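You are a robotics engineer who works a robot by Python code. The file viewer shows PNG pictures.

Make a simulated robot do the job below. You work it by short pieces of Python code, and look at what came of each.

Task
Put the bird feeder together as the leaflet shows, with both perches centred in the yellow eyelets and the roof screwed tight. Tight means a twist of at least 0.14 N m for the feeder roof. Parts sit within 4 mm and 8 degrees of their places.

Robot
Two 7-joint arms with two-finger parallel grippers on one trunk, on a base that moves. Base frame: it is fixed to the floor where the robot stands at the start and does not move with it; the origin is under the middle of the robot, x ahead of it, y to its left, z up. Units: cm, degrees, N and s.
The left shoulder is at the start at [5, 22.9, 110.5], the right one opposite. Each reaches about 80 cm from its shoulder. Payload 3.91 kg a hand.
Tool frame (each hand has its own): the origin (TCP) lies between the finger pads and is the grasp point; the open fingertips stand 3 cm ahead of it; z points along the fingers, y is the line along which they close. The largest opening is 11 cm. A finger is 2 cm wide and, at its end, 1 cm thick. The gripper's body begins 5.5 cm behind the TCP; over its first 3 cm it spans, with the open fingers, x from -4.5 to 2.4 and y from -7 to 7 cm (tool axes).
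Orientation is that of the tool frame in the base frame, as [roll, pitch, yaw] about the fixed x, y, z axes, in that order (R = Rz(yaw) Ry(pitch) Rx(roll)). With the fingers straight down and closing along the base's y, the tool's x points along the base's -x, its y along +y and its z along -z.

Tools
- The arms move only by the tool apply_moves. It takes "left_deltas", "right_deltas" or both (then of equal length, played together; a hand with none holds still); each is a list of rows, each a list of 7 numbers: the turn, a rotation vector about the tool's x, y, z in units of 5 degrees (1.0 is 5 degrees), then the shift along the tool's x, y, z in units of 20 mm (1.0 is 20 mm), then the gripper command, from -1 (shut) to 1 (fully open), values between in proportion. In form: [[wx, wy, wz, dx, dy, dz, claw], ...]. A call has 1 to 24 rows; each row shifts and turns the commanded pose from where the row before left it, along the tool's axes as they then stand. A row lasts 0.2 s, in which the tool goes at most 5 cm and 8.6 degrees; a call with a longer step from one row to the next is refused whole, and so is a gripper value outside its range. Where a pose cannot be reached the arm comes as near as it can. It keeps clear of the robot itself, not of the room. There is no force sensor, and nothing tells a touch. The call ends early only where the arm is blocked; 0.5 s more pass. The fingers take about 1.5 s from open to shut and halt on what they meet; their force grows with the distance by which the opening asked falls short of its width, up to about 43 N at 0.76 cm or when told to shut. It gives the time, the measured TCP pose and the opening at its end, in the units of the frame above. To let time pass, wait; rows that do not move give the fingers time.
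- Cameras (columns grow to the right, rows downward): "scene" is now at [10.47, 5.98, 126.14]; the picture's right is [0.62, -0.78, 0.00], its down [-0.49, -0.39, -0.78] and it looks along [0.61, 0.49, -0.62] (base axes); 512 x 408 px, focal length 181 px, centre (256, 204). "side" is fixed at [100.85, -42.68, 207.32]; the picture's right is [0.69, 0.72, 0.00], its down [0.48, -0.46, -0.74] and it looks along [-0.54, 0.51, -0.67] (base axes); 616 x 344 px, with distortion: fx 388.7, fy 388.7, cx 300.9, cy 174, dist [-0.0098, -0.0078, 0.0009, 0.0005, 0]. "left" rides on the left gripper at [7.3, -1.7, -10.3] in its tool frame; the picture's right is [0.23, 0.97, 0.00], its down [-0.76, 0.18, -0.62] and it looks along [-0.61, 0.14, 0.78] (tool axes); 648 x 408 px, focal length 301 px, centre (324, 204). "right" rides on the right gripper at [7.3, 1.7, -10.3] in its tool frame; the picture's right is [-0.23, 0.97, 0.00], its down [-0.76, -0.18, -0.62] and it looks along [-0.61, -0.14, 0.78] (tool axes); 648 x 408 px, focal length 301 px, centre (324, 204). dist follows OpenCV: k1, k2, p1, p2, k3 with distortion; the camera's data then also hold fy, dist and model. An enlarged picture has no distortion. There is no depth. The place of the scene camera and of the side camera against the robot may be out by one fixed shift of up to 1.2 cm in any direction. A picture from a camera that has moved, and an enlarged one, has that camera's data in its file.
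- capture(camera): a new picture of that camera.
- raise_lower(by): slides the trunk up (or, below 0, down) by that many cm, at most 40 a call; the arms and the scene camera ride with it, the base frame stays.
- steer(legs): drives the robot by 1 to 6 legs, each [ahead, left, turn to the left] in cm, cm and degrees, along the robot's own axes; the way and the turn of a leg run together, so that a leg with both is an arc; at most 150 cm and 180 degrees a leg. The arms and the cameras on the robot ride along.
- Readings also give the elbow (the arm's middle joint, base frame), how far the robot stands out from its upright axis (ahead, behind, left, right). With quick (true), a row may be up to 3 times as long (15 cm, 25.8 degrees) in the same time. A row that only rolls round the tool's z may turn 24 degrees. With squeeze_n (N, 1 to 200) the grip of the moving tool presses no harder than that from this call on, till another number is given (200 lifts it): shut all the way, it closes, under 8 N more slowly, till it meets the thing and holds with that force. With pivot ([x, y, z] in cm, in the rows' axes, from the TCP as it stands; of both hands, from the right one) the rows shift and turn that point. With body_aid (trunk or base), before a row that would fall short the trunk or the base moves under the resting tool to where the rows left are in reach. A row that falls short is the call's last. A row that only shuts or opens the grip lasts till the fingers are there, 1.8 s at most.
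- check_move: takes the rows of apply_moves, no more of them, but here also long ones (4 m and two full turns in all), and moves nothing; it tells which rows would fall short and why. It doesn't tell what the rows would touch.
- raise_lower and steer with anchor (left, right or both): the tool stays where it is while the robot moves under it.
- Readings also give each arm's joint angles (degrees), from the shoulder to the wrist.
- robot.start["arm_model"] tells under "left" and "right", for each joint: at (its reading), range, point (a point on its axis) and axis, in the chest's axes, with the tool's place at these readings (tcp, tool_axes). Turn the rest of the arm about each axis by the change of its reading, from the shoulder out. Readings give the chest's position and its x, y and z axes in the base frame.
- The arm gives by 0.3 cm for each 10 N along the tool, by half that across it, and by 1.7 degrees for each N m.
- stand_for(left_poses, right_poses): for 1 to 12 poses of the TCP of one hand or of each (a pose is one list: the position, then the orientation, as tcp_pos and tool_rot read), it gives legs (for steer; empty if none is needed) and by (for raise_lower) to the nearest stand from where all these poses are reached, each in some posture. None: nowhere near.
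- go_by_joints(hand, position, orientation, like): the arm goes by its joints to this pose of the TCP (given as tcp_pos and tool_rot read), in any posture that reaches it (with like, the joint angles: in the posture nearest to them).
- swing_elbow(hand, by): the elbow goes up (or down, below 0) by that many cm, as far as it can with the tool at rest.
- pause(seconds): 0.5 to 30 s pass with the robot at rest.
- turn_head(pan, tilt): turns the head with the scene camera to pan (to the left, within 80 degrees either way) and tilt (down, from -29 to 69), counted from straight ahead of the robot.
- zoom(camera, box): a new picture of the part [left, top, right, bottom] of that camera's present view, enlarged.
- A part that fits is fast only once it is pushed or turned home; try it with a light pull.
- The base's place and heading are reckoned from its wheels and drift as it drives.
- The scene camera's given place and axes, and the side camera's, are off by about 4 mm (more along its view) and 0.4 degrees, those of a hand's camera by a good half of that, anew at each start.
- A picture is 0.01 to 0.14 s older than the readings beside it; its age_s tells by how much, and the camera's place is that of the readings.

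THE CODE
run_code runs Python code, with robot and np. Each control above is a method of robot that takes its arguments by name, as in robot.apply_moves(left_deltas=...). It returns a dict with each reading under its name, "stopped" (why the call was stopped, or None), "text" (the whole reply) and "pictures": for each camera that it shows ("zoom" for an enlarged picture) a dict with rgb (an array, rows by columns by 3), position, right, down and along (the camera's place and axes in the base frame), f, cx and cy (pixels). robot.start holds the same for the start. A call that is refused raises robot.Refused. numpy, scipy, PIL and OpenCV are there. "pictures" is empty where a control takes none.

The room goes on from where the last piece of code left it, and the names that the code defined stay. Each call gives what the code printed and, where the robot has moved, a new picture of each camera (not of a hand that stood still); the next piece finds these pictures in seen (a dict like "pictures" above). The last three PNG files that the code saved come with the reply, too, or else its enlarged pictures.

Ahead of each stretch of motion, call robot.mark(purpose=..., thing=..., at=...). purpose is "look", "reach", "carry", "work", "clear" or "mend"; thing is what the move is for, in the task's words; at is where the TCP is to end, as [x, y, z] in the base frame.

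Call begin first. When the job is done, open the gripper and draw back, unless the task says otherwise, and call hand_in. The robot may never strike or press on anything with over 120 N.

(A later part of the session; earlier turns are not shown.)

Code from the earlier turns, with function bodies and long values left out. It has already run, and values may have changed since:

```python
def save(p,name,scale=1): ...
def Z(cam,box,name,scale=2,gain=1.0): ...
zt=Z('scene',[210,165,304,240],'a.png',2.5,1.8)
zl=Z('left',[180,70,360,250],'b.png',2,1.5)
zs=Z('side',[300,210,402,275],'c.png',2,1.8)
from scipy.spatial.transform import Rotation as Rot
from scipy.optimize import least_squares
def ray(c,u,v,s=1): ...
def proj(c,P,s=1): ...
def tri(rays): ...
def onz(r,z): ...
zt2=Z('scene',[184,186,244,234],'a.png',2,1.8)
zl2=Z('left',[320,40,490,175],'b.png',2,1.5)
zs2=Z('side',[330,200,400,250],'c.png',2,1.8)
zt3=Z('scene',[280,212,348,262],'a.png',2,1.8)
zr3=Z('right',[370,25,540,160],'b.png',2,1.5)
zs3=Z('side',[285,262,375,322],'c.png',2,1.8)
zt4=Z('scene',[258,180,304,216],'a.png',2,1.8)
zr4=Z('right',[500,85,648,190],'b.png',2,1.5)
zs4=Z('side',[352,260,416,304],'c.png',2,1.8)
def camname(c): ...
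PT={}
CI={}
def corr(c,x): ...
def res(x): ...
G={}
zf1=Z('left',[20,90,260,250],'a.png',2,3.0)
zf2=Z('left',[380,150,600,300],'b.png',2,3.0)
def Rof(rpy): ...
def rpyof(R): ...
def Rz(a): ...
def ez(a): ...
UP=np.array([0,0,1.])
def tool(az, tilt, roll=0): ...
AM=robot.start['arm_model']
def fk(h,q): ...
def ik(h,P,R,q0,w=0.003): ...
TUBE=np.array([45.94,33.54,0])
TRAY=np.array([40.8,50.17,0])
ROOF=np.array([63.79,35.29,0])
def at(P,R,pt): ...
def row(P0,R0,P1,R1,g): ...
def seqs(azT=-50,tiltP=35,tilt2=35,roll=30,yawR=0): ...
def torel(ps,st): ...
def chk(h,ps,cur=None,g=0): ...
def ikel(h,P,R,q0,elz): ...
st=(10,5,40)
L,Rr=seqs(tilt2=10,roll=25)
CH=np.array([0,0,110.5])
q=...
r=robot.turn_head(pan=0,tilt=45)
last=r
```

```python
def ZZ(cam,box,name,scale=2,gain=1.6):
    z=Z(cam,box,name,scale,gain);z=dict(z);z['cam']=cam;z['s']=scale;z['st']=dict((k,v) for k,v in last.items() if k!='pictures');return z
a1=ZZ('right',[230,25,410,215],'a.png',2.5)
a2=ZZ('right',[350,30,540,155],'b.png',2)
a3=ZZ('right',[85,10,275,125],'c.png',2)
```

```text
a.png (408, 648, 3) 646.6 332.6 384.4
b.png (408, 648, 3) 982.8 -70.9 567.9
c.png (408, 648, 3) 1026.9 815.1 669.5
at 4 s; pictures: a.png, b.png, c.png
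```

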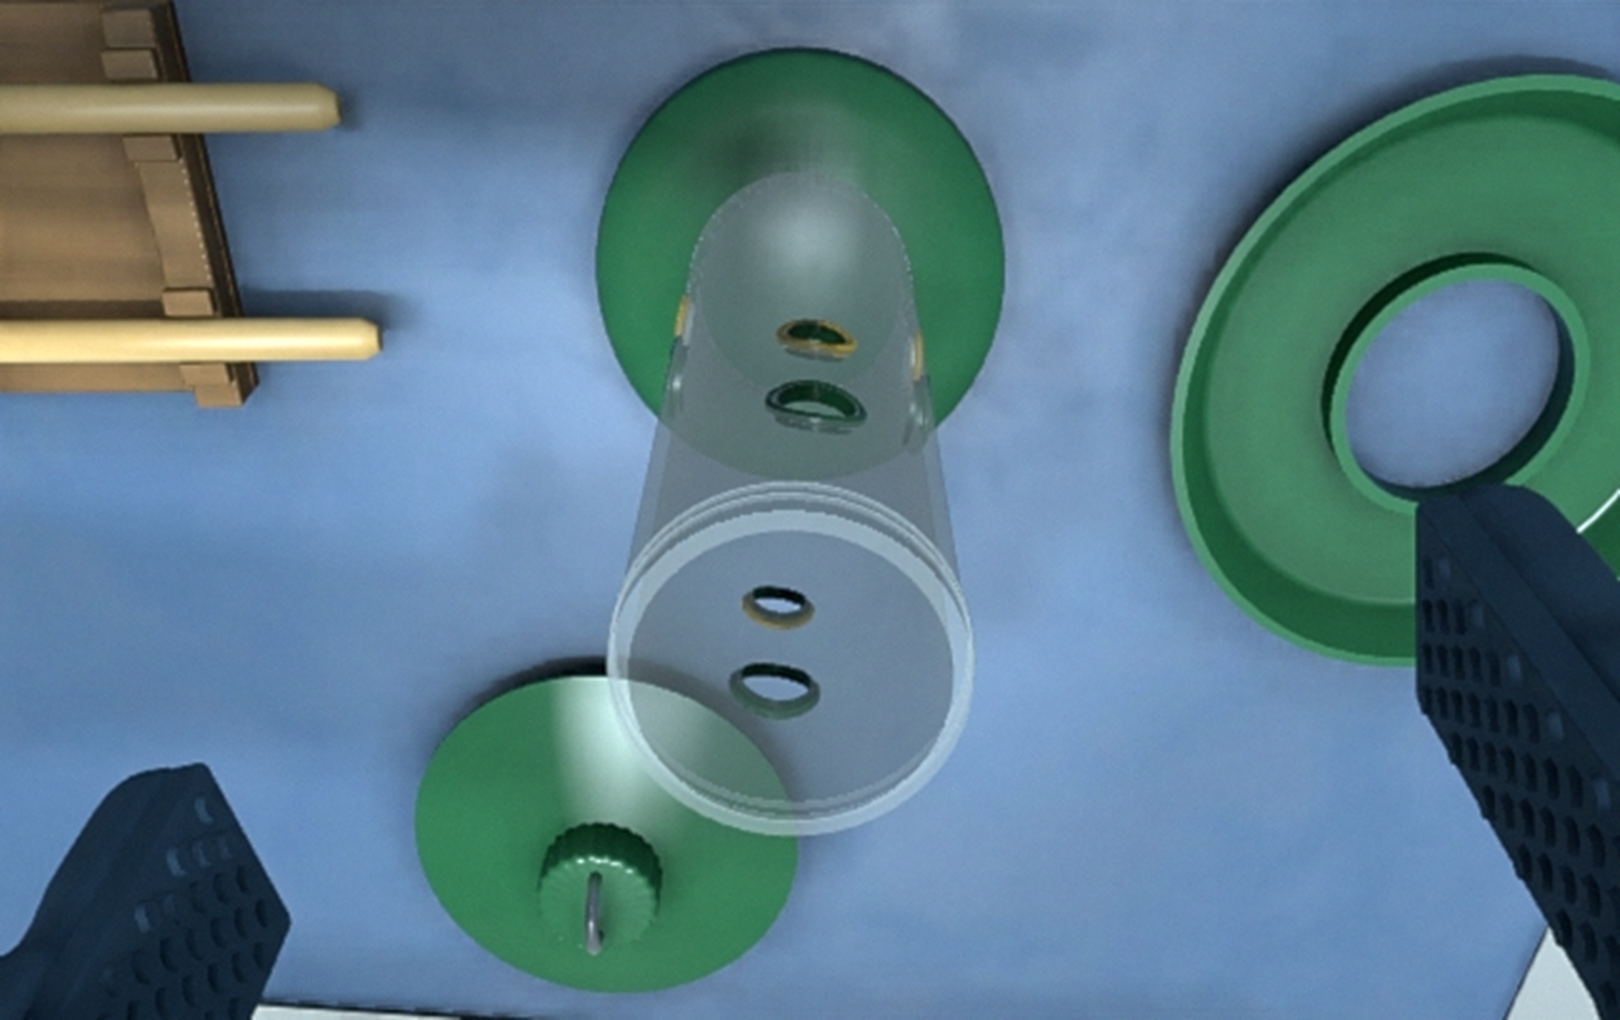

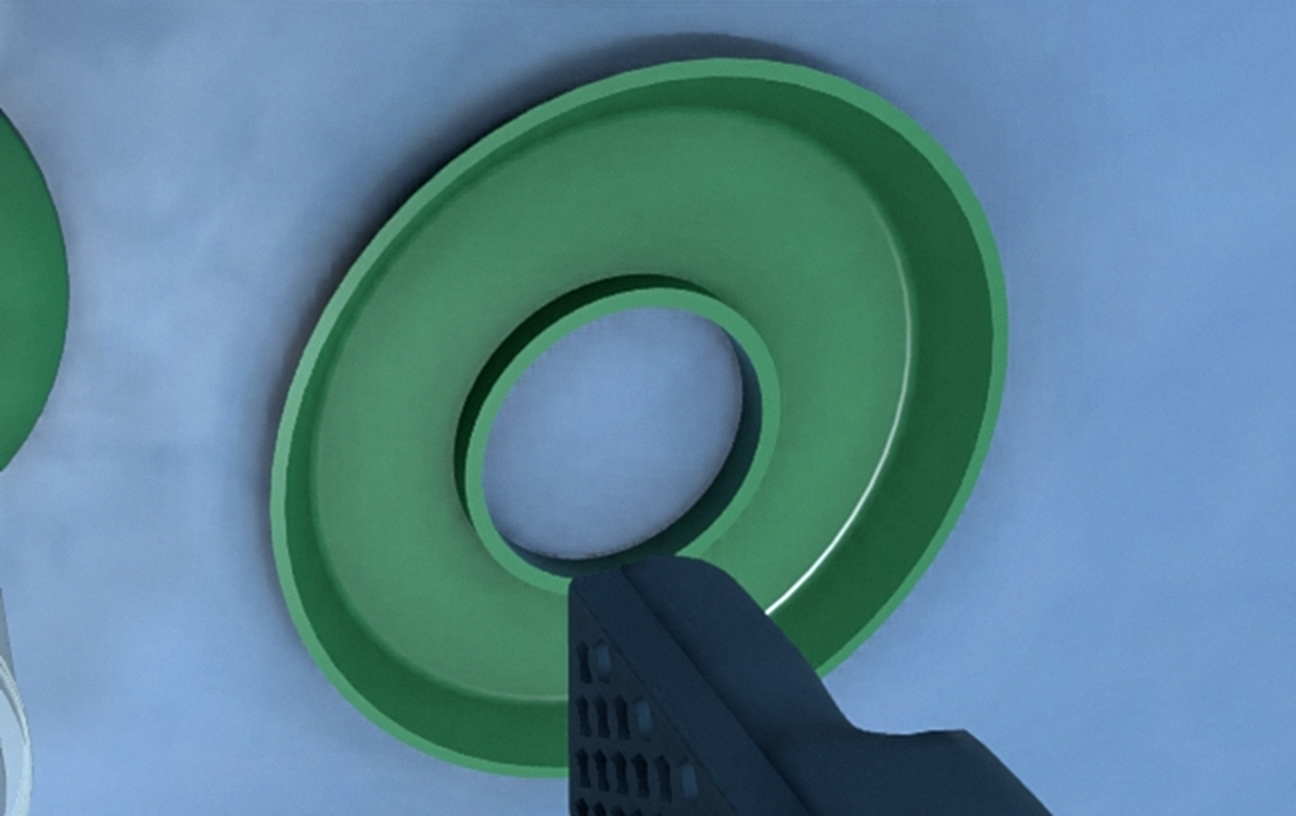

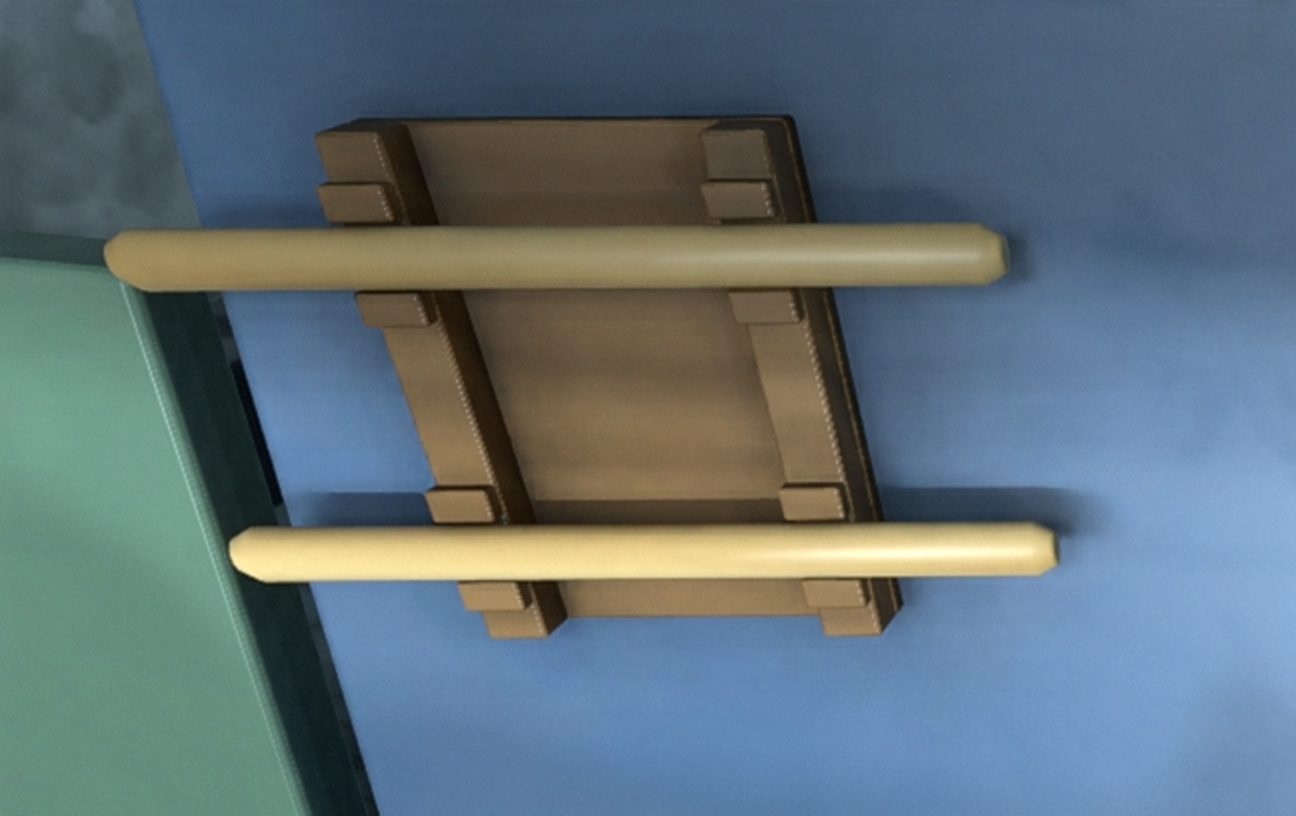

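```python
b1=ZZ('scene',[215,160,325,248],'a.png',2.5,1.8)
b2=ZZ('scene',[172,183,242,238],'b.png',2,1.8)
b3=ZZ('scene',[278,220,368,302],'c.png',2,1.8)
```

```text
a.png (408, 512, 3) 838.2 191.1 204.0
b.png (408, 512, 3) 1322.3 614.4 156.5
c.png (408, 512, 3) 899.5 -77.4 -79.6
at 4 s; pictures: a.png, b.png, c.png
```

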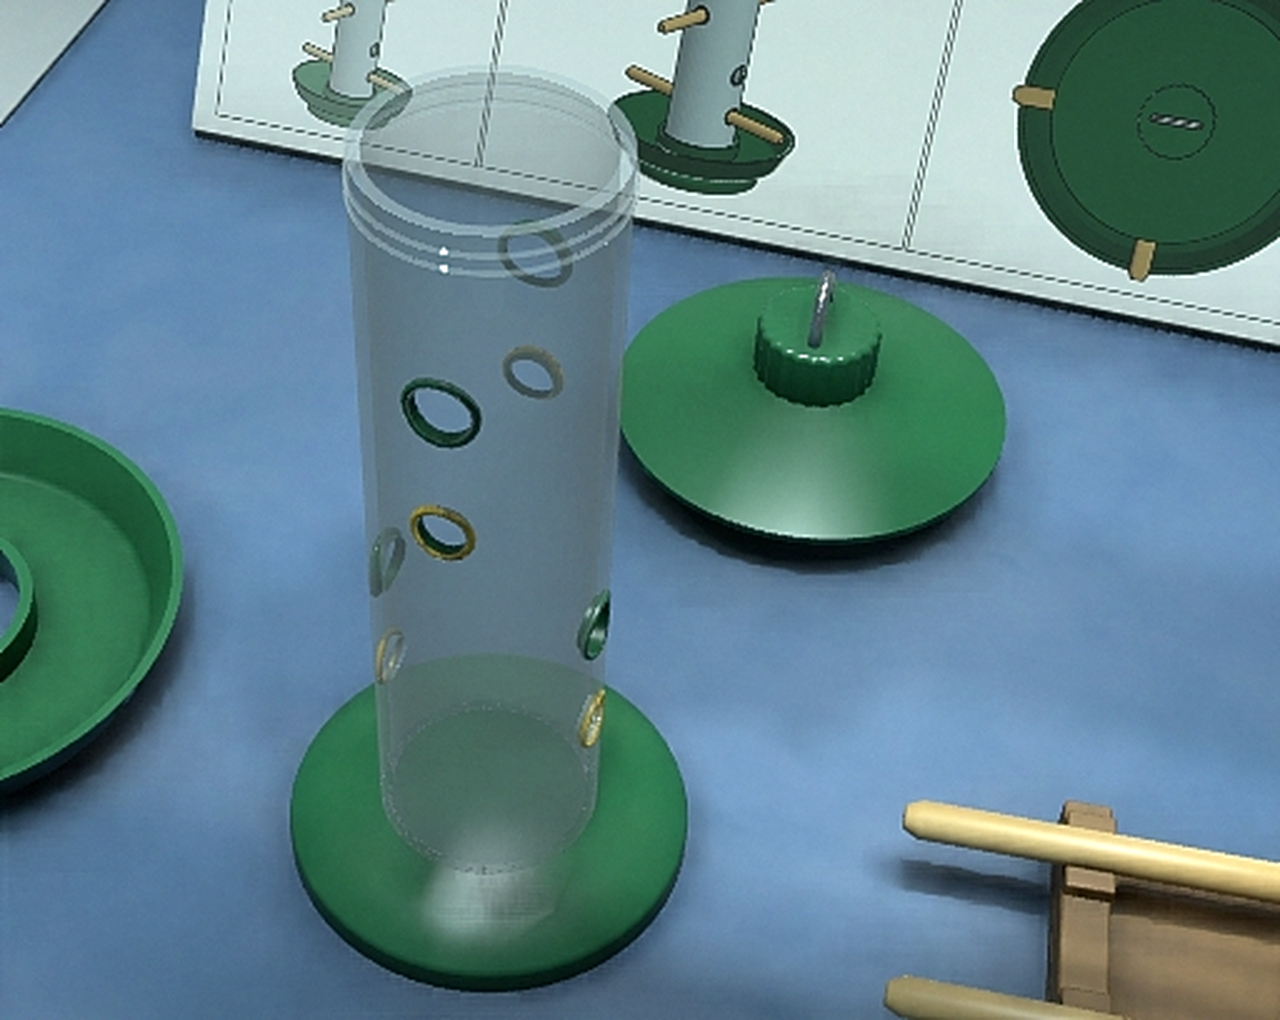

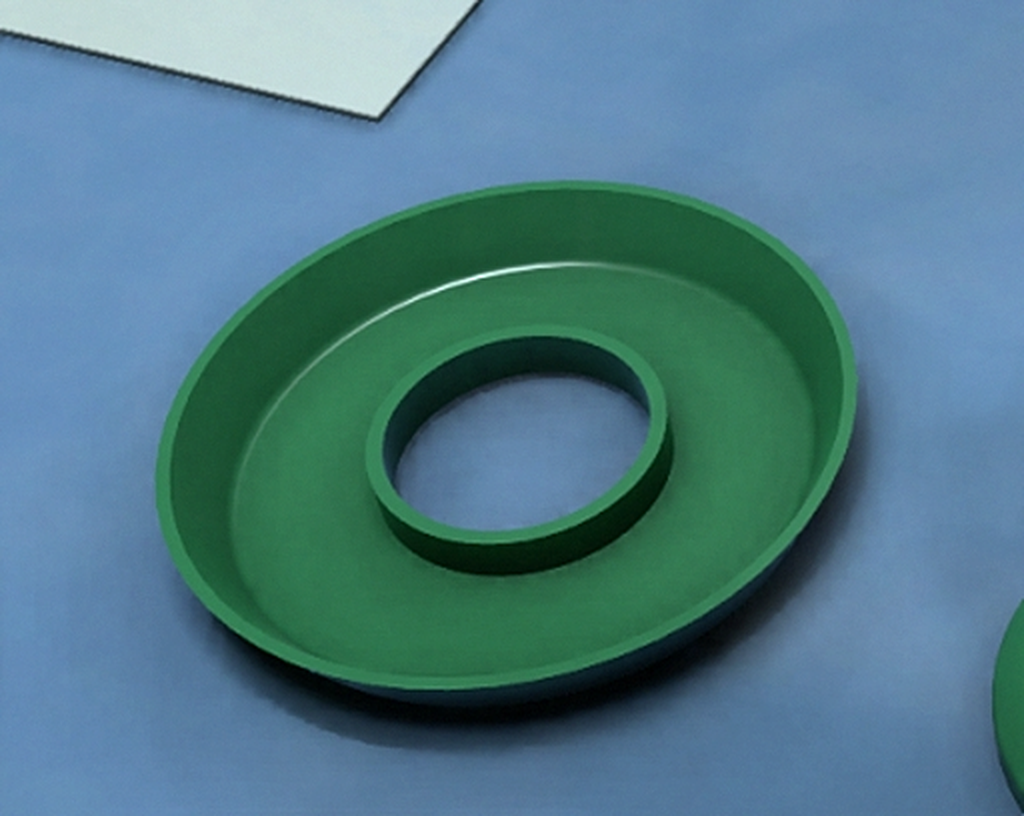

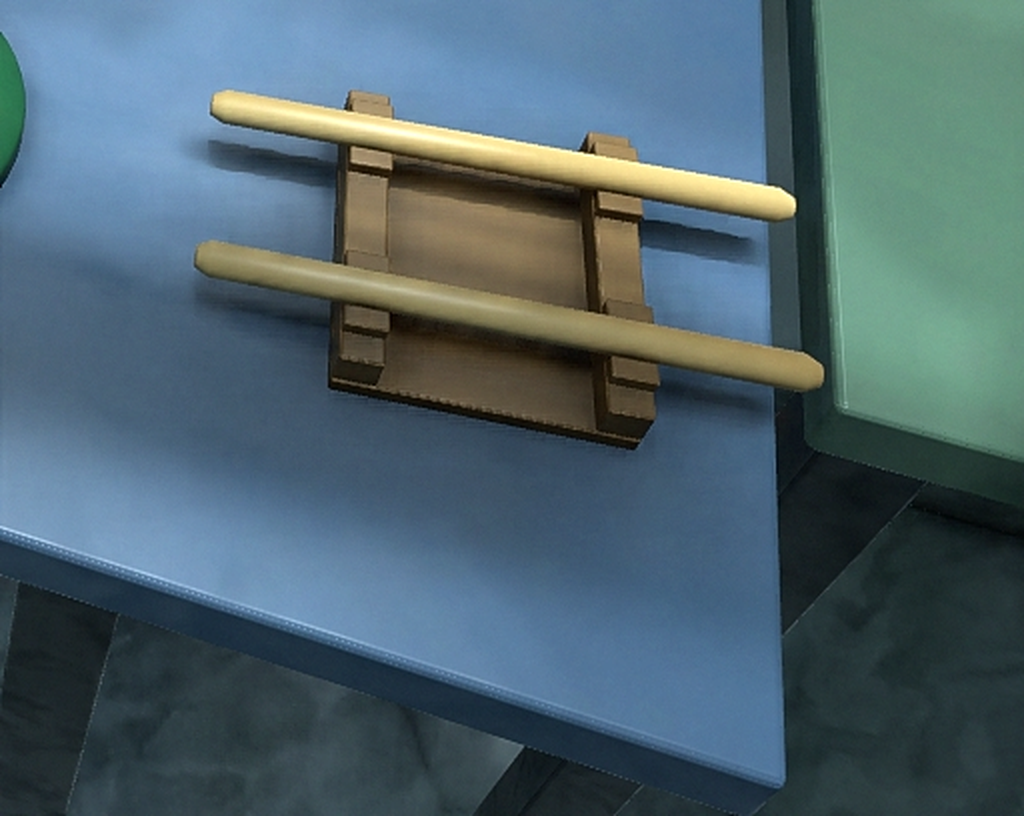

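```python
c1=ZZ('right',[150,150,270,225],'a.png',2,3)
c2=ZZ('right',[400,100,520,175],'b.png',2,3)
c3=ZZ('left',[40,70,260,215],'c.png',2,2.5)
```

```text
a.png (408, 648, 3) 1626.0 939.6 293.1
b.png (408, 648, 3) 1626.0 -410.4 563.1
c.png (408, 648, 3) 847.2 813.6 377.0
at 4 s; pictures: a.png, b.png, c.png
```

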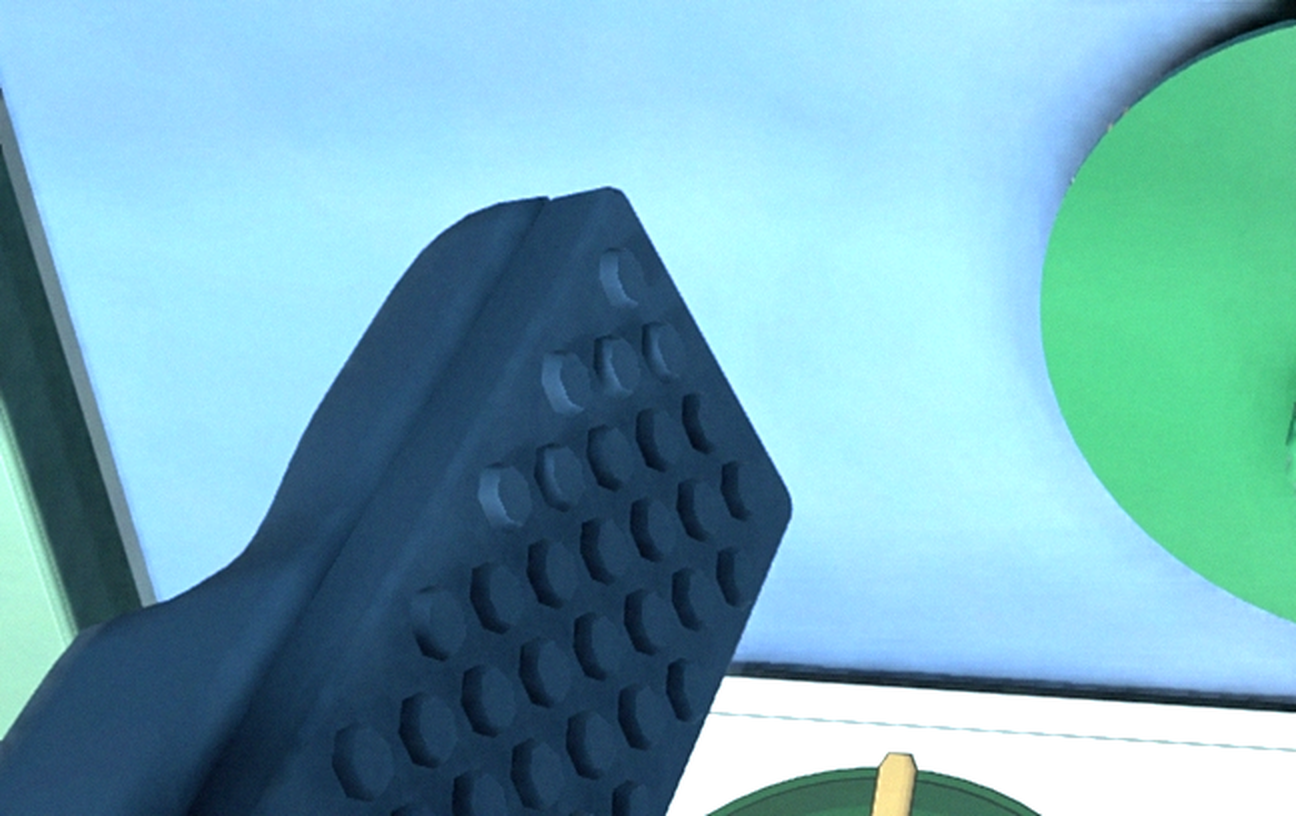

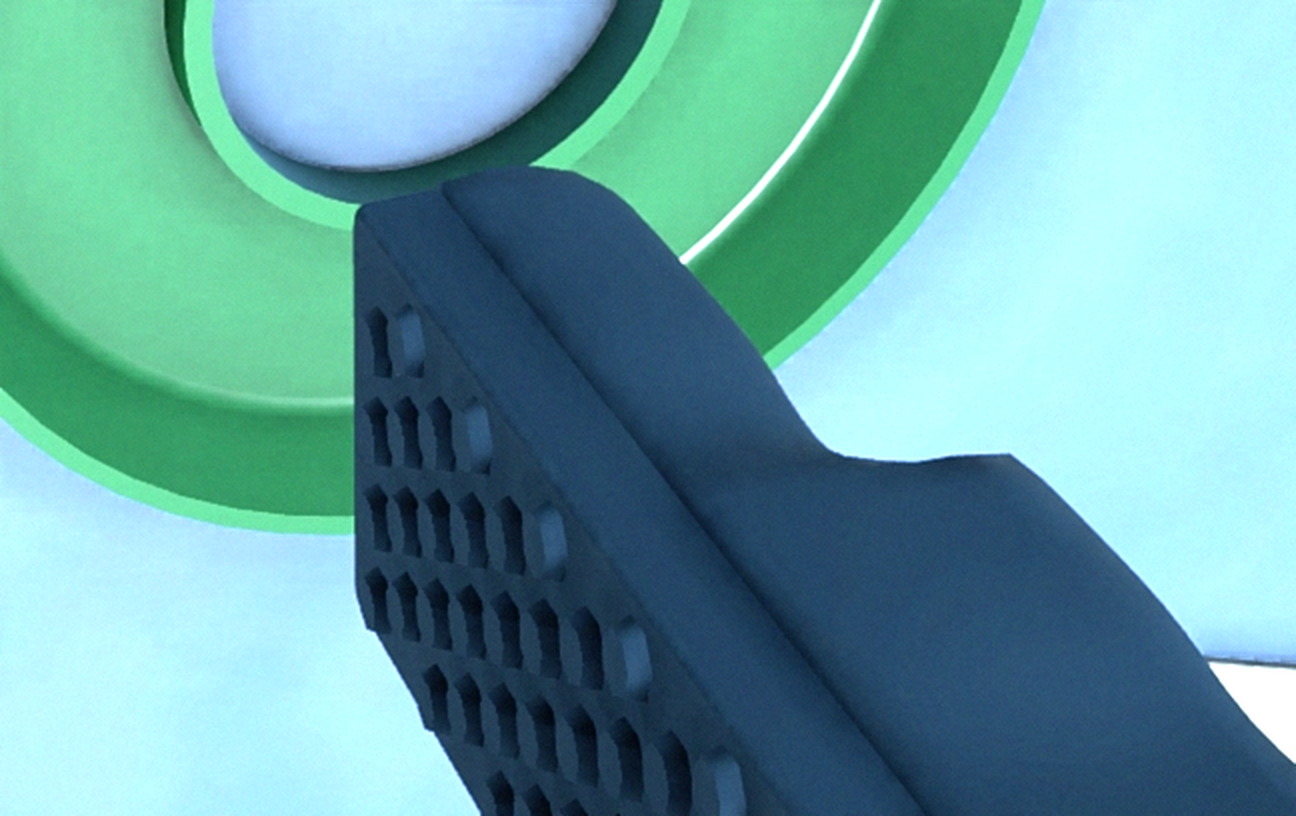

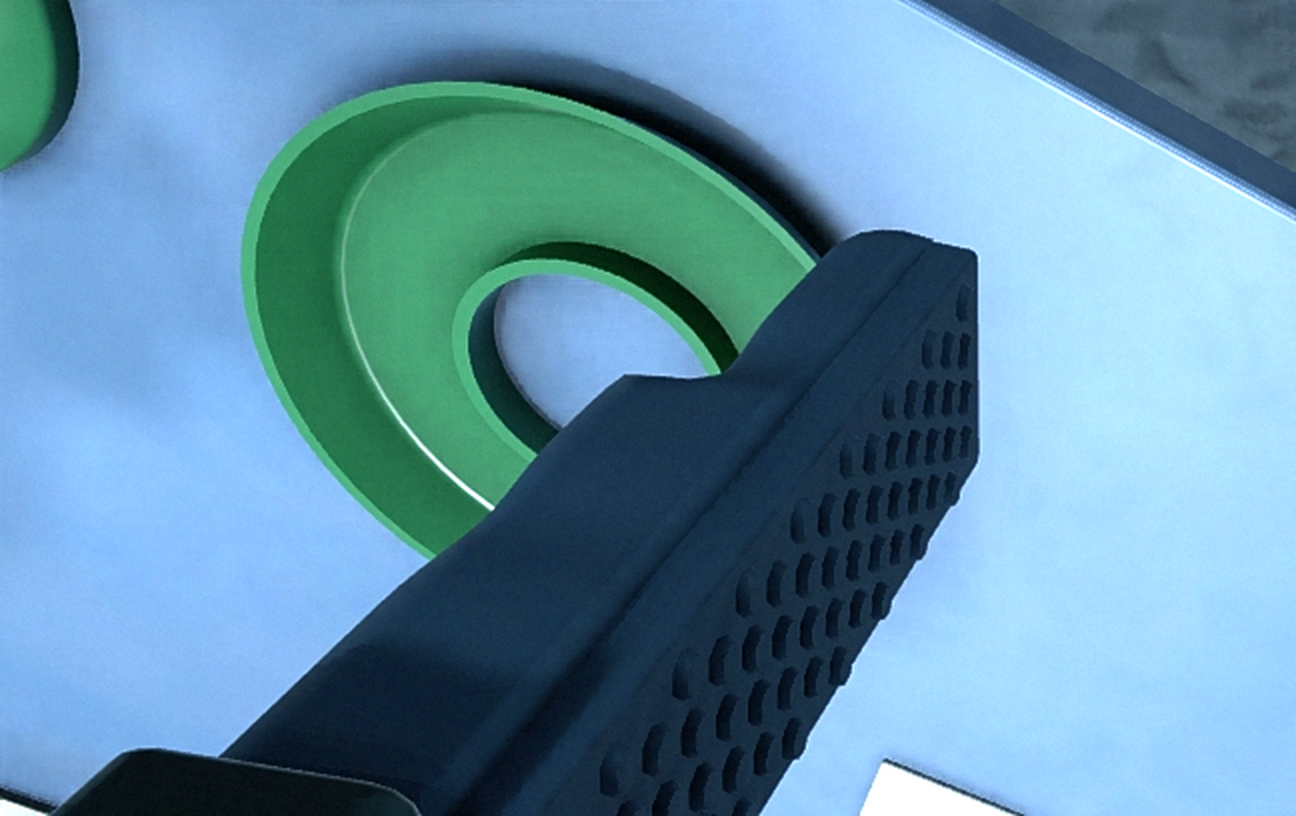

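```python
st0={k:v for k,v in robot.start.items() if k not in('pictures','arm_model')}
for c in(zt,zt2,zt3,zt4): c.update(cam='scene',st=st0)
for c in(zl,zl2,zf1,zf2): c.update(cam='left',st=st0)
for c in(zs,zs2,zs3,zs4): c.update(cam='side',st=st0)
for c in(zr3,zr4): c.update(cam='right',st=st0)
for k,v in {'YUn':[(a1,817,338,2.5),(b1,443,532,2.5)],'YUf':[(a1,778,610,2.5),(b1,533,372,2.5)],'GUn':[(a1,815,405,2.5),(b1,441,412,2.5)],'GUf':[(a1,774,692,2.5),(b1,536,254,2.5)],
 'YLl':[(b1,389,656,2.5),(a1,919,356,2.5)],'YLr':[(b1,593,718,2.5),(a1,681,316,2.5)],'GLl':[(b1,386,562,2.5)],'GLr':[(b1,595,625,2.5)],
 'pn+':[(a3,1005,254,2),(b3,197,258,2)],'pn-':[(a3,110,260,2),(b3,822,373,2)],'pf+':[(a3,1055,549,2),(b3,212,105,2)],'pf-':[(a3,234,554,2),(b3,795,206,2)],
 'rest+':[(a3,792,116,2),(b3,329,388,2)],'rest-':[(b3,636,448,2)],'paper':[(b2,379,120,2),(c3,885,761,2)],'loopn':[(a1,595,877,2.5),(b1,815,343,2.5)]}.items(): PT[k]+=v
CI['trayrim']+=[(a2,[(271,495),(730,58),(1008,330),(540,778),(350,703),(900,607),(400,203),(930,138)],2),(b2,[(156,485),(575,180),(857,385),(440,689),(250,648),(720,606),(330,245),(770,223)],2),(c3,[(241,265),(450,81),(300,432),(400,536)],2)]
CI['collar_in']+=[(a2,[(483,480),(655,307),(762,400)],2),(b2,[(383,460),(545,336),(651,415),(495,531)],2),(c3,[(468,340),(555,275)],2)]
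CI['collar_out']=[(a2,[(466,480),(655,288),(780,400)],2),(b2,[(365,460),(545,325),(667,415),(495,543)],2),(c3,[(452,340),(555,259)],2),(zl2,[(471,460),(645,294),(772,415),(600,585)],2)]
CI['collar_base']=[(a2,[(454,460),(640,274)],2),(b2,[(500,575),(673,440)],2),(c3,[(570,242)],2),(zl2,[(464,440),(630,279)],2),(zs2,[(565,467)],2)]
CI['roofrim']+=[(a1,[(415,820),(615,993),(590,676)],2.5),(b1,[(1006,420),(820,539),(620,400)],2.5)]
CI['tubetop']+=[(a1,[(790,511),(795,836),(612,680),(970,680)],2.5),(b1,[(490,65),(346,150),(637,150),(490,236)],2.5)]
CI['baserim']+=[(a1,[(596,265),(1005,268),(800,49),(800,477)],2.5),(b1,[(290,815),(688,815),(490,654),(490,976)],2.5)]
FC=[(zf1,997,126,1,-1),(zf1,998,313,-1,-1),(zf2,354,73,1,1),(zf2,269,237,-1,1),(c1,619,186,1,-1),(c1,795,507,-1,-1),(c2,355,207,1,1),(c2,356,595,-1,1)]
CAL=None
def cc_(c,cal,eps=None):
    B=np.stack([c['right'],c['down'],c['along']],1);p=np.array(c['position'],float);n=c['cam']
    e=cal[n]
    if n=='side':
        p=p+e[:3];B=B@Rot.from_rotvec(np.radians(e[3:6])).as_matrix()
    else:
        p=p+B@e[:3];B=B@Rot.from_rotvec(np.radians(e[3:6])).as_matrix()
        if n=='scene': p=p+Rz(c['st']['robot x, y, heading'][2])@cal['shift']
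        if eps is not None: p=p+eps[:3];B=B@Rot.from_rotvec(np.radians(eps[3:6])).as_matrix()
        if c['st']['time_s']<0.5: M=Rz(cal['odo'][2]);p=M@p+np.r_[cal['odo'][:2],0];B=M@B
    d=dict(c);d.update(position=p,right=B[:,0],down=B[:,1],along=B[:,2]);return d
SIG={'scene':[.3,.3,.5,.3,.3,.3],'side':[.9,.9,.9,.5,.5,.5],'left':[.17,.17,.25,.2,.2,.2],'right':[.17,.17,.25,.2,.2,.2],'shift':[.6,.6,.6],'odo':[1,1,1.],'fc':[.05,.05,.07]}
def bundle(extra=None):
    global CAL,G,EPS
    pk=list(PT);ck=list(CI)
    allc=[o[0] for k in pk for o in PT[k]]+[o[0] for k in ck for o in CI[k]]
    eks=sorted({(c['cam'],c['st']['time_s']) for c in allc if c['cam']!='side'})
    x0=[]
    for n in SIG: x0+=list(CAL[n]) if CAL else [0]*len(SIG[n])
    x0+=[0]*6*len(eks)
    for k in pk: x0+=list(G[k]) if k in G else list(tri([ray(*o) for o in PT[k]])[0])
    for k in ck: x0+=list(G[k]) if k in G else list(G['collar_in'])
    def unpack(x):
        j=0;cal={};eps={};g={}
        for n in SIG: cal[n]=x[j:j+len(SIG[n])];j+=len(SIG[n])
        for e in eks: eps[e]=x[j:j+6];j+=6
        for k in pk: g[k]=x[j:j+3];j+=3
        for k in ck: g[k]=x[j:j+4];j+=4
        return cal,eps,g
    def res(x):
        cal,eps,g=unpack(x);r=[];cache={}
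        def C(c):
            if id(c) not in cache: cache[id(c)]=cc_(c,cal,eps.get((c['cam'],c['st']['time_s'])))
            return cache[id(c)]
        for n in SIG: r+=list(cal[n]/np.array(SIG[n]))
        for e in eks: r+=list(eps[e]/np.array([.03,.03,.03,.04,.04,.04]))
        for k in pk:
            for c,u,v,s in PT[k]:
                cc=C(c);r+=list((proj(cc,g[k],s)[0]-[u,v])/s/c['f']*np.linalg.norm(g[k]-cc['position'])/0.04)
        for k in ck:
            for c,pts,s in CI[k]:
                cc=C(c)
                for u,v in pts:
                    Q=onz(ray(cc,u,v,s),g[k][2]);r.append((np.linalg.norm(Q[:2]-g[k][:2])-g[k][3])/0.05)
        for c,u,v,sx,sy in FC:
            cc=C(c);h=c['cam'];s=c['st'];R=Rof(s[h+'_tool_rot']);P=np.array(s[h+'_tcp_pos'])+R@[sx*(0.97+cal['fc'][0]),sy*(5.52+cal['fc'][1]),2.95+cal['fc'][2]]
            if s['time_s']<0.5: P=Rz(cal['odo'][2])@P+np.r_[cal['odo'][:2],0]
            r+=list((proj(cc,P,2)[0]-[u,v])/2/c['f']*np.linalg.norm(P-cc['position'])/0.04)
        for a,b in[('pn+','pn-'),('pf+','pf-'),('pn+','pf+'),('YUn','YUf'),('YLl','YLr'),('GUn','GUf'),('GLl','GLr')]: r.append((g[a][2]-g[b][2])/0.02)
        if extra: r+=list(extra(g,cal))
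        return np.array(r)
    s=least_squares(res,np.array(x0,float),loss='soft_l1',max_nfev=25)
    CAL,EPS,g=unpack(s.x);G.update(g);print('rms',np.sqrt(np.mean(res(s.x)**2)))
    for n in CAL: print(n,CAL[n])
    for k in g: print(k,G[k])
import time;t=time.time();bundle();print(time.time()-t)
def pair(a,b):
    d=G[b]-G[a];print(a,b,(G[a]+G[b])/2,round(np.linalg.norm(d),2),round(np.degrees(np.arctan2(d[1],d[0])),2))
for a,b in[('YUn','YUf'),('GUn','GUf'),('YLr','YLl'),('GLr','GLl'),('pn-','pn+'),('pf-','pf+'),('loopn','loopf')]: pair(a,b)
```

```text
rms 0.9278973033837685
scene [ 0.52 -0.36  0.79 -0.3  -0.36  0.03]
side [-0.37 -0.52  0.41  0.02  0.26  0.19]
left [-0.15 -0.01  0.19  0.26 -0.02  0.01]
right [-0.05 -0.41  0.25 -0.05  0.7   0.09]
shift [0.12 0.14 0.07]
odo [-0.16  0.13 -0.76]
fc [-0.01  0.04 -0.05]
YUn [43.53 32.32 93.57]
YUf [48.71 33.89 93.57]
GUn [43.56 32.31 96.95]
GUf [48.68 33.85 96.96]
YLl [45.27 35.66 85.62]
YLr [46.82 30.52 85.62]
GLl [45.32 35.61 89.  ]
GLr [46.83 30.58 88.99]
pn+ [46.69 21.78 82.38]
pn- [53.71  7.46 82.37]
pf+ [51.35 24.06 82.38]
pf- [58.35  9.72 82.39]
tc [44.57  4.44 79.75]
rest+ [46.84 17.39 80.06]
rest- [50.29 10.28 80.12]
paper [46.6 61.9 80.3]
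loopn [62.91 34.29 84.63]
loopf [64.92 35.12 84.64]
trayrim [41.12 49.72 82.11  7.57]
collar_in [41.11 49.71 81.54  2.92]
collar_bot [41.12 49.88 80.44  2.78]
trayfloor [41.17 49.75 80.54  6.33]
roofrim [63.88 34.72 81.52  5.98]
knobtop [63.87 34.71 84.54  1.78]
tubetop [ 46.15  33.11 101.48   2.76]
baserim [46.09 33.13 80.8   5.17]
tubebot [46.08 33.21 81.61  2.69]
collar_out [41.12 49.71 81.56  3.28]
collar_base [41.15 49.73 80.32  3.24]
26.335620880126953
YUn YUf [46.12 33.11 93.57] 5.4 16.88
GUn GUf [46.12 33.08 96.96] 5.35 16.71
YLr YLl [46.05 33.09 85.62] 5.38 106.8
GLr GLl [46.08 33.1  89.  ] 5.25 106.68
pn- pn+ [50.2  14.62 82.38] 15.95 116.1
pf- pf+ [54.85 16.89 82.38] 15.96 116.0
loopn loopf [63.91 34.71 84.64] 2.17 22.38
at 4 s; pictures: none, as the robot has not moved
```

```python
from scipy.spatial.transform import Slerp
def chest(s): return np.array(s['chest position']),np.array(s['chest axes']).T
def meas(h,s=None):
    s=s or last;return np.array(s[h+'_tcp_pos'],float),Rof(s[h+'_tool_rot'])
CMD={h:meas(h) for h in('left','right')};GRIP={'left':1.0,'right':1.0}
def gof(op): return float(np.clip(op/5.5-1,-1,1))
def path(start,wps,v=3.5,w=7.0,rc=0.35):
    # dense path through waypoints with rounded corners; returns poses and cumulative effort (rows)
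    K=[start]+list(wps);D=[]
    def lerp(A,B,t): return A[0]+(B[0]-A[0])*t,A[1]@Rot.from_rotvec(Rot.from_matrix(A[1].T@B[1]).as_rotvec()*t).as_matrix()
    def eff(A,B): return max(np.linalg.norm(A[0]-B[0])/v,np.degrees(Rot.from_matrix(A[1].T@B[1]).magnitude())/w,1e-6)
    cur=K[0];D=[cur]
    for i in range(1,len(K)):
        if i<len(K)-1:
            e0,e1=eff(K[i-1],K[i]),eff(K[i],K[i+1]);e=rc*min(e0,e1)
            A=lerp(K[i],K[i-1],e/e0);B=lerp(K[i],K[i+1],e/e1)
            D+=[lerp(cur,A,t) for t in np.linspace(0,1,21)[1:]]
            D+=[lerp(lerp(A,K[i],t),lerp(K[i],B,t),t) for t in np.linspace(0,1,21)[1:]];cur=B
        else: D+=[lerp(cur,K[i],t) for t in np.linspace(0,1,21)[1:]]
    S=np.r_[0,np.cumsum([eff(D[i],D[i+1]) for i in range(len(D)-1)])]
    def f(u):
        s=u*S[-1];i=min(np.searchsorted(S,s,side='right')-1,len(D)-2);return lerp(D[i],D[i+1],(s-S[i])/(S[i+1]-S[i]))
    return f,S[-1]
def prof(n):
    w=np.minimum(np.minimum(np.arange(1,n+1)/2.5,np.arange(n,0,-1)/3.0),1);return np.cumsum(w)/w.sum(),w.sum()
def plan(left=None,right=None,gl=None,gr=None,v=3.5,w=7.0,n=None,rc=0.35,gfrac=0.6):
    H={h:path(CMD[h],p,v,w,rc) for h,p in(('left',left),('right',right)) if p}
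    if n is None:
        n=1
        while prof(n)[1]<max(e for f,e in H.values()): n+=1
    out={}
    for h,(f,e) in H.items():
        g1={'left':gl,'right':gr}[h];g0=GRIP[h];g1=g0 if g1 is None else g1
        out[h]=[(*f(u),g0+(g1-g0)*min(1,(i+1)/(gfrac*n))) for i,u in enumerate(prof(n)[0])]
    return out
def rows_of(h,seq,start=None):
    P,R=start or CMD[h];rows=[]
    for P1,R1,g in seq: rows.append(row(P,R,P1,R1,g));P,R=P1,R1
    return rows
def report():
    for h in('left','right'):
        P,R=meas(h);print(h,P,last[h+'_tool_rot'],'open',last[h+'_opening'],'err',P-CMD[h][0],Rot.from_matrix(R@CMD[h][1].T).as_rotvec(degrees=True),'q',last[h+'_joint angles'],'el',last[h+'_elbow'])
    print('t',last['time_s'],'chest',last['chest position'],'stopped',last['stopped'])
def run(pl,check=True,**kw):
    global last
    n=len(next(iter(pl.values())))
    if check:
        idx=sorted(set(np.linspace(0,n-1,min(n,24)).astype(int)))
        t=robot.check_move(**{h+'_deltas':rows_of(h,[s[i] for i in idx]) for h,s in pl.items()})['text']
        if 'every row is in reach' not in t: print('NOT RUN:',t);return False
    for i in range(0,n,24):
        last=robot.apply_moves(**{h+'_deltas':rows_of(h,s[i:i+24]) for h,s in pl.items()},**kw)
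        for h,s in pl.items(): e=s[i:i+24][-1];CMD[h]=(e[0],e[1]);GRIP[h]=e[2]
        if last['stopped']: print(last['text']);report();return False
    report();return True
def grip(h,g,**kw):
    global last
    last=robot.apply_moves(**{h+'_deltas':[[0,0,0,0,0,0,float(g)]]},**kw);GRIP[h]=g;report()
TRAY=np.r_[G['collar_out'][:2],0];TUBE=np.array([46.11,33.11,0]);ROOF=np.r_[G['roofrim'][:2],0]
azT=-50
Ppre,Rpre=at(TRAY+UP*89-2*ez(azT),tool(azT,60),(-1,0,3))
cp,cR=chest(last)
q1,e,el=ikel('left',cR.T@(Ppre-cp),cR.T@Rpre,np.array([76,51,-84,79,-39,62,-81.]),-3);print(q1,e,el)
q0=np.array(last['left_joint angles'])
for t in np.linspace(0,1,11):
    p,r_,pts=fk('left',q0+(q1-q0)*t);print(round(t,1),cR@p+cp,cR@r_[:,2],cR@pts[3]+cp)
print(Ppre,rpyof(Rpre))
```

```text
[ 81.72  54.62 -95.27  79.36 -30.03  60.58 -88.03] 6.48309409388569e-14 [24.35 47.02 -3.  ]
0.0 [ 13.65  56.79 110.41] [-0. -0. -1.] [-15.08  49.08 125.04]
0.1 [ 14.19  65.37 109.01] [ 0.23  0.23 -0.94] [-17.45  49.2  121.9 ]
0.2 [ 14.15  73.08 108.14] [ 0.38  0.46 -0.8 ] [-18.82  49.58 118.44]
0.3 [ 14.7   78.91 107.48] [ 0.48  0.63 -0.61] [-19.14  50.23 114.93]
0.4 [ 16.89  82.23 106.96] [ 0.58  0.71 -0.39] [-18.41  51.13 111.64]
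0.5 [ 21.2   82.59 106.5 ] [ 0.71  0.68 -0.19] [-16.73  52.23 108.83]
0.6 [ 27.16  79.72 105.79] [ 0.86  0.52 -0.03] [-14.24  53.42 106.72]
0.7 [ 33.47  73.79 104.3 ] [0.97 0.23 0.04] [-11.11  54.6  105.47]
0.8 [ 38.32  65.82 101.37] [ 0.99 -0.13 -0.01] [ -7.56  55.65 105.19]
0.9 [40.18 57.95 96.8 ] [ 0.86 -0.47 -0.21] [ -3.82  56.44 105.89]
1.0 [38.48 52.85 91.37] [ 0.56 -0.66 -0.5 ] [ -0.12  56.85 107.55]
[38.48 52.85 91.37] [180. -60. -50.]
at 4 s; pictures: none, as the robot has not moved
```

```python
q1,e,el=ikel('left',cR.T@(Ppre-cp),cR.T@Rpre,np.array([55,45,-50,79,119,-74,110.]),-12);print(q1,e,el)
for t in np.linspace(0,1,11):
    p,r_,pts=fk('left',q0+(q1-q0)*t);print(round(t,1),cR@p+cp,cR@r_[:,2],cR@pts[3]+cp)
Ls=[at(TRAY+UP*80.6,tool(azT,60),(-1,0,3)),at(TRAY+UP*103.5,tool(azT,60),(-1,0,3)),at(TUBE+UP*103.5,tool(-60,60),(-1,0,3)),at(TUBE+UP*82.1,tool(-60,60),(-1,0,3)),at(TUBE+UP*89.7,tool(-73.2,75),(0,0,1.8))]
for elz in(-8,-12,-15):
    q=q1
    for P,R in Ls:
        q,e,el=ikel('left',cR.T@(P-cp),cR.T@R,q,elz);print(elz,np.round(q),round(e,2),cR@el+cp)
```

```text
[ 52.84  48.68 -48.86  79.33 121.11 -74.21 106.86] 5.4771817629205165e-09 [ 23.01  45.19 -12.  ]
0.0 [ 13.65  56.79 110.41] [-0. -0. -1.] [-15.08  49.08 125.04]
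0.1 [ 12.76  58.89 108.76] [ 0.13 -0.09 -0.99] [-17.07  49.58 121.69]
0.2 [ 12.54  60.57 106.59] [ 0.25 -0.16 -0.95] [-18.23  50.15 118.07]
0.3 [ 13.15  61.79 104.06] [ 0.36 -0.24 -0.9 ] [-18.53  50.78 114.37]
0.4 [ 14.69  62.48 101.36] [ 0.45 -0.31 -0.84] [-17.96  51.48 110.75]
0.5 [17.17 62.57 98.7 ] [ 0.53 -0.38 -0.76] [-16.55  52.21 107.37]
0.6 [20.5  62.01 96.28] [ 0.57 -0.44 -0.69] [-14.36  52.93 104.39]
0.7 [24.54 60.75 94.28] [ 0.6  -0.5  -0.62] [-11.48  53.59 101.93]
0.8 [29.05 58.78 92.78] [ 0.6  -0.56 -0.56] [ -8.04  54.13 100.1 ]
0.9 [33.79 56.13 91.82] [ 0.59 -0.62 -0.52] [-4.17 54.49 98.96]
1.0 [38.48 52.85 91.37] [ 0.56 -0.66 -0.5 ] [-0.03 54.58 98.55]
-8 [ 69.  49. -90.  73. 147. -57.  86.] 0.0 [  2.04  55.85 102.55]
-8 [ 66.  45. -41.  83. 119. -83. 126.] 0.0 [  3.26  55.73 102.55]
-8 [ 70.  33. -53.  95. 115. -71. 137.] 0.0 [ 10.09  54.09 102.55]
-8 [ 72.  37. -95.  87. 139. -44.  99.] 0.0 [  8.54  54.62 102.55]
-8 [ 73.  32. -92.  75. 158. -64.  82.] 0.0 [ 11.21  53.65 102.55]
-12 [ 56.  47. -68.  73. 131. -63.  93.] 0.0 [ 1.28 54.54 98.55]
-12 [ 58.  36. -24.  83. 106. -94. 131.] 0.0 [ 6.43 53.78 98.55]
-12 [ 62.  26. -39.  95. 105. -81. 141.] 0.0 [12.05 51.79 98.55]
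-12 [ 62.  36. -79.  87. 125. -50. 107.] 0.0 [ 7.44 53.52 98.55]
-12 [ 63.  31. -75.  75. 144. -69.  90.] 0.0 [10.44 52.5  98.55]
-15 [ 47.  44. -53.  73. 120. -69.  98.] 0.0 [ 1.32 53.08 95.55]
-15 [  54.   24.   -7.   83.   92. -106.  133.] 0.0 [10.81 50.76 95.55]
-15 [ 56.  19. -29.  95.  96. -90. 143.] 0.0 [14.23 48.93 95.55]
-15 [ 54.  35. -68.  87. 115. -56. 111.] 0.0 [ 6.96 52.15 95.55]
-15 [ 56.  28. -62.  75. 133. -73.  96.] 0.0 [10.27 51.   95.55]
at 4 s; pictures: none, as the robot has not moved
```

```python
q1,e,el=ikel('left',cR.T@(Ppre-cp),cR.T@Rpre,q1,-11)
robot.mark(purpose='reach',thing='feeder tray',at=list(map(float,at(TRAY+UP*80.6,Rpre,(-1,0,3))[0])))
last=robot.go_by_joints(hand='left',position=list(map(float,Ppre)),orientation=[180.,-60.,-50.],like=list(map(float,q1)))
CMD['left']=(Ppre,Rpre);report()
d1=ZZ('left',[150,20,500,260],'a.png',2,1.5)
d2=ZZ('scene',[120,130,290,260],'b.png',2,1.8)
```

```text
left [38.53 52.83 91.35] [179.7, -60.2, -49.4] open 10.99 err [ 0.05 -0.02 -0.02] [-0.25 -0.02  0.34] q [54.0, 49.3, -51.1, 79.2, 122.7, -73.2, 106.4] el [-0.27, 54.69, 98.92]
right [ 42.    31.35 113.32] [180.0, 0.0, -141.5] open 10.99 err [-0.01  0.    0.  ] [0. 0. 0.] q [106.4, 8.2, -70.3, 81.4, -76.0, 113.5, -101.0] el [52.58, 6.39, 120.06]
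t 6.6 chest [10.02, 4.76, 110.62] stopped None
a.png (408, 648, 3) 511.9 322.3 312.8
b.png (408, 512, 3) 544.5 409.6 231.1
at 7 s; pictures: scene, left, side, a.png, b.png
```

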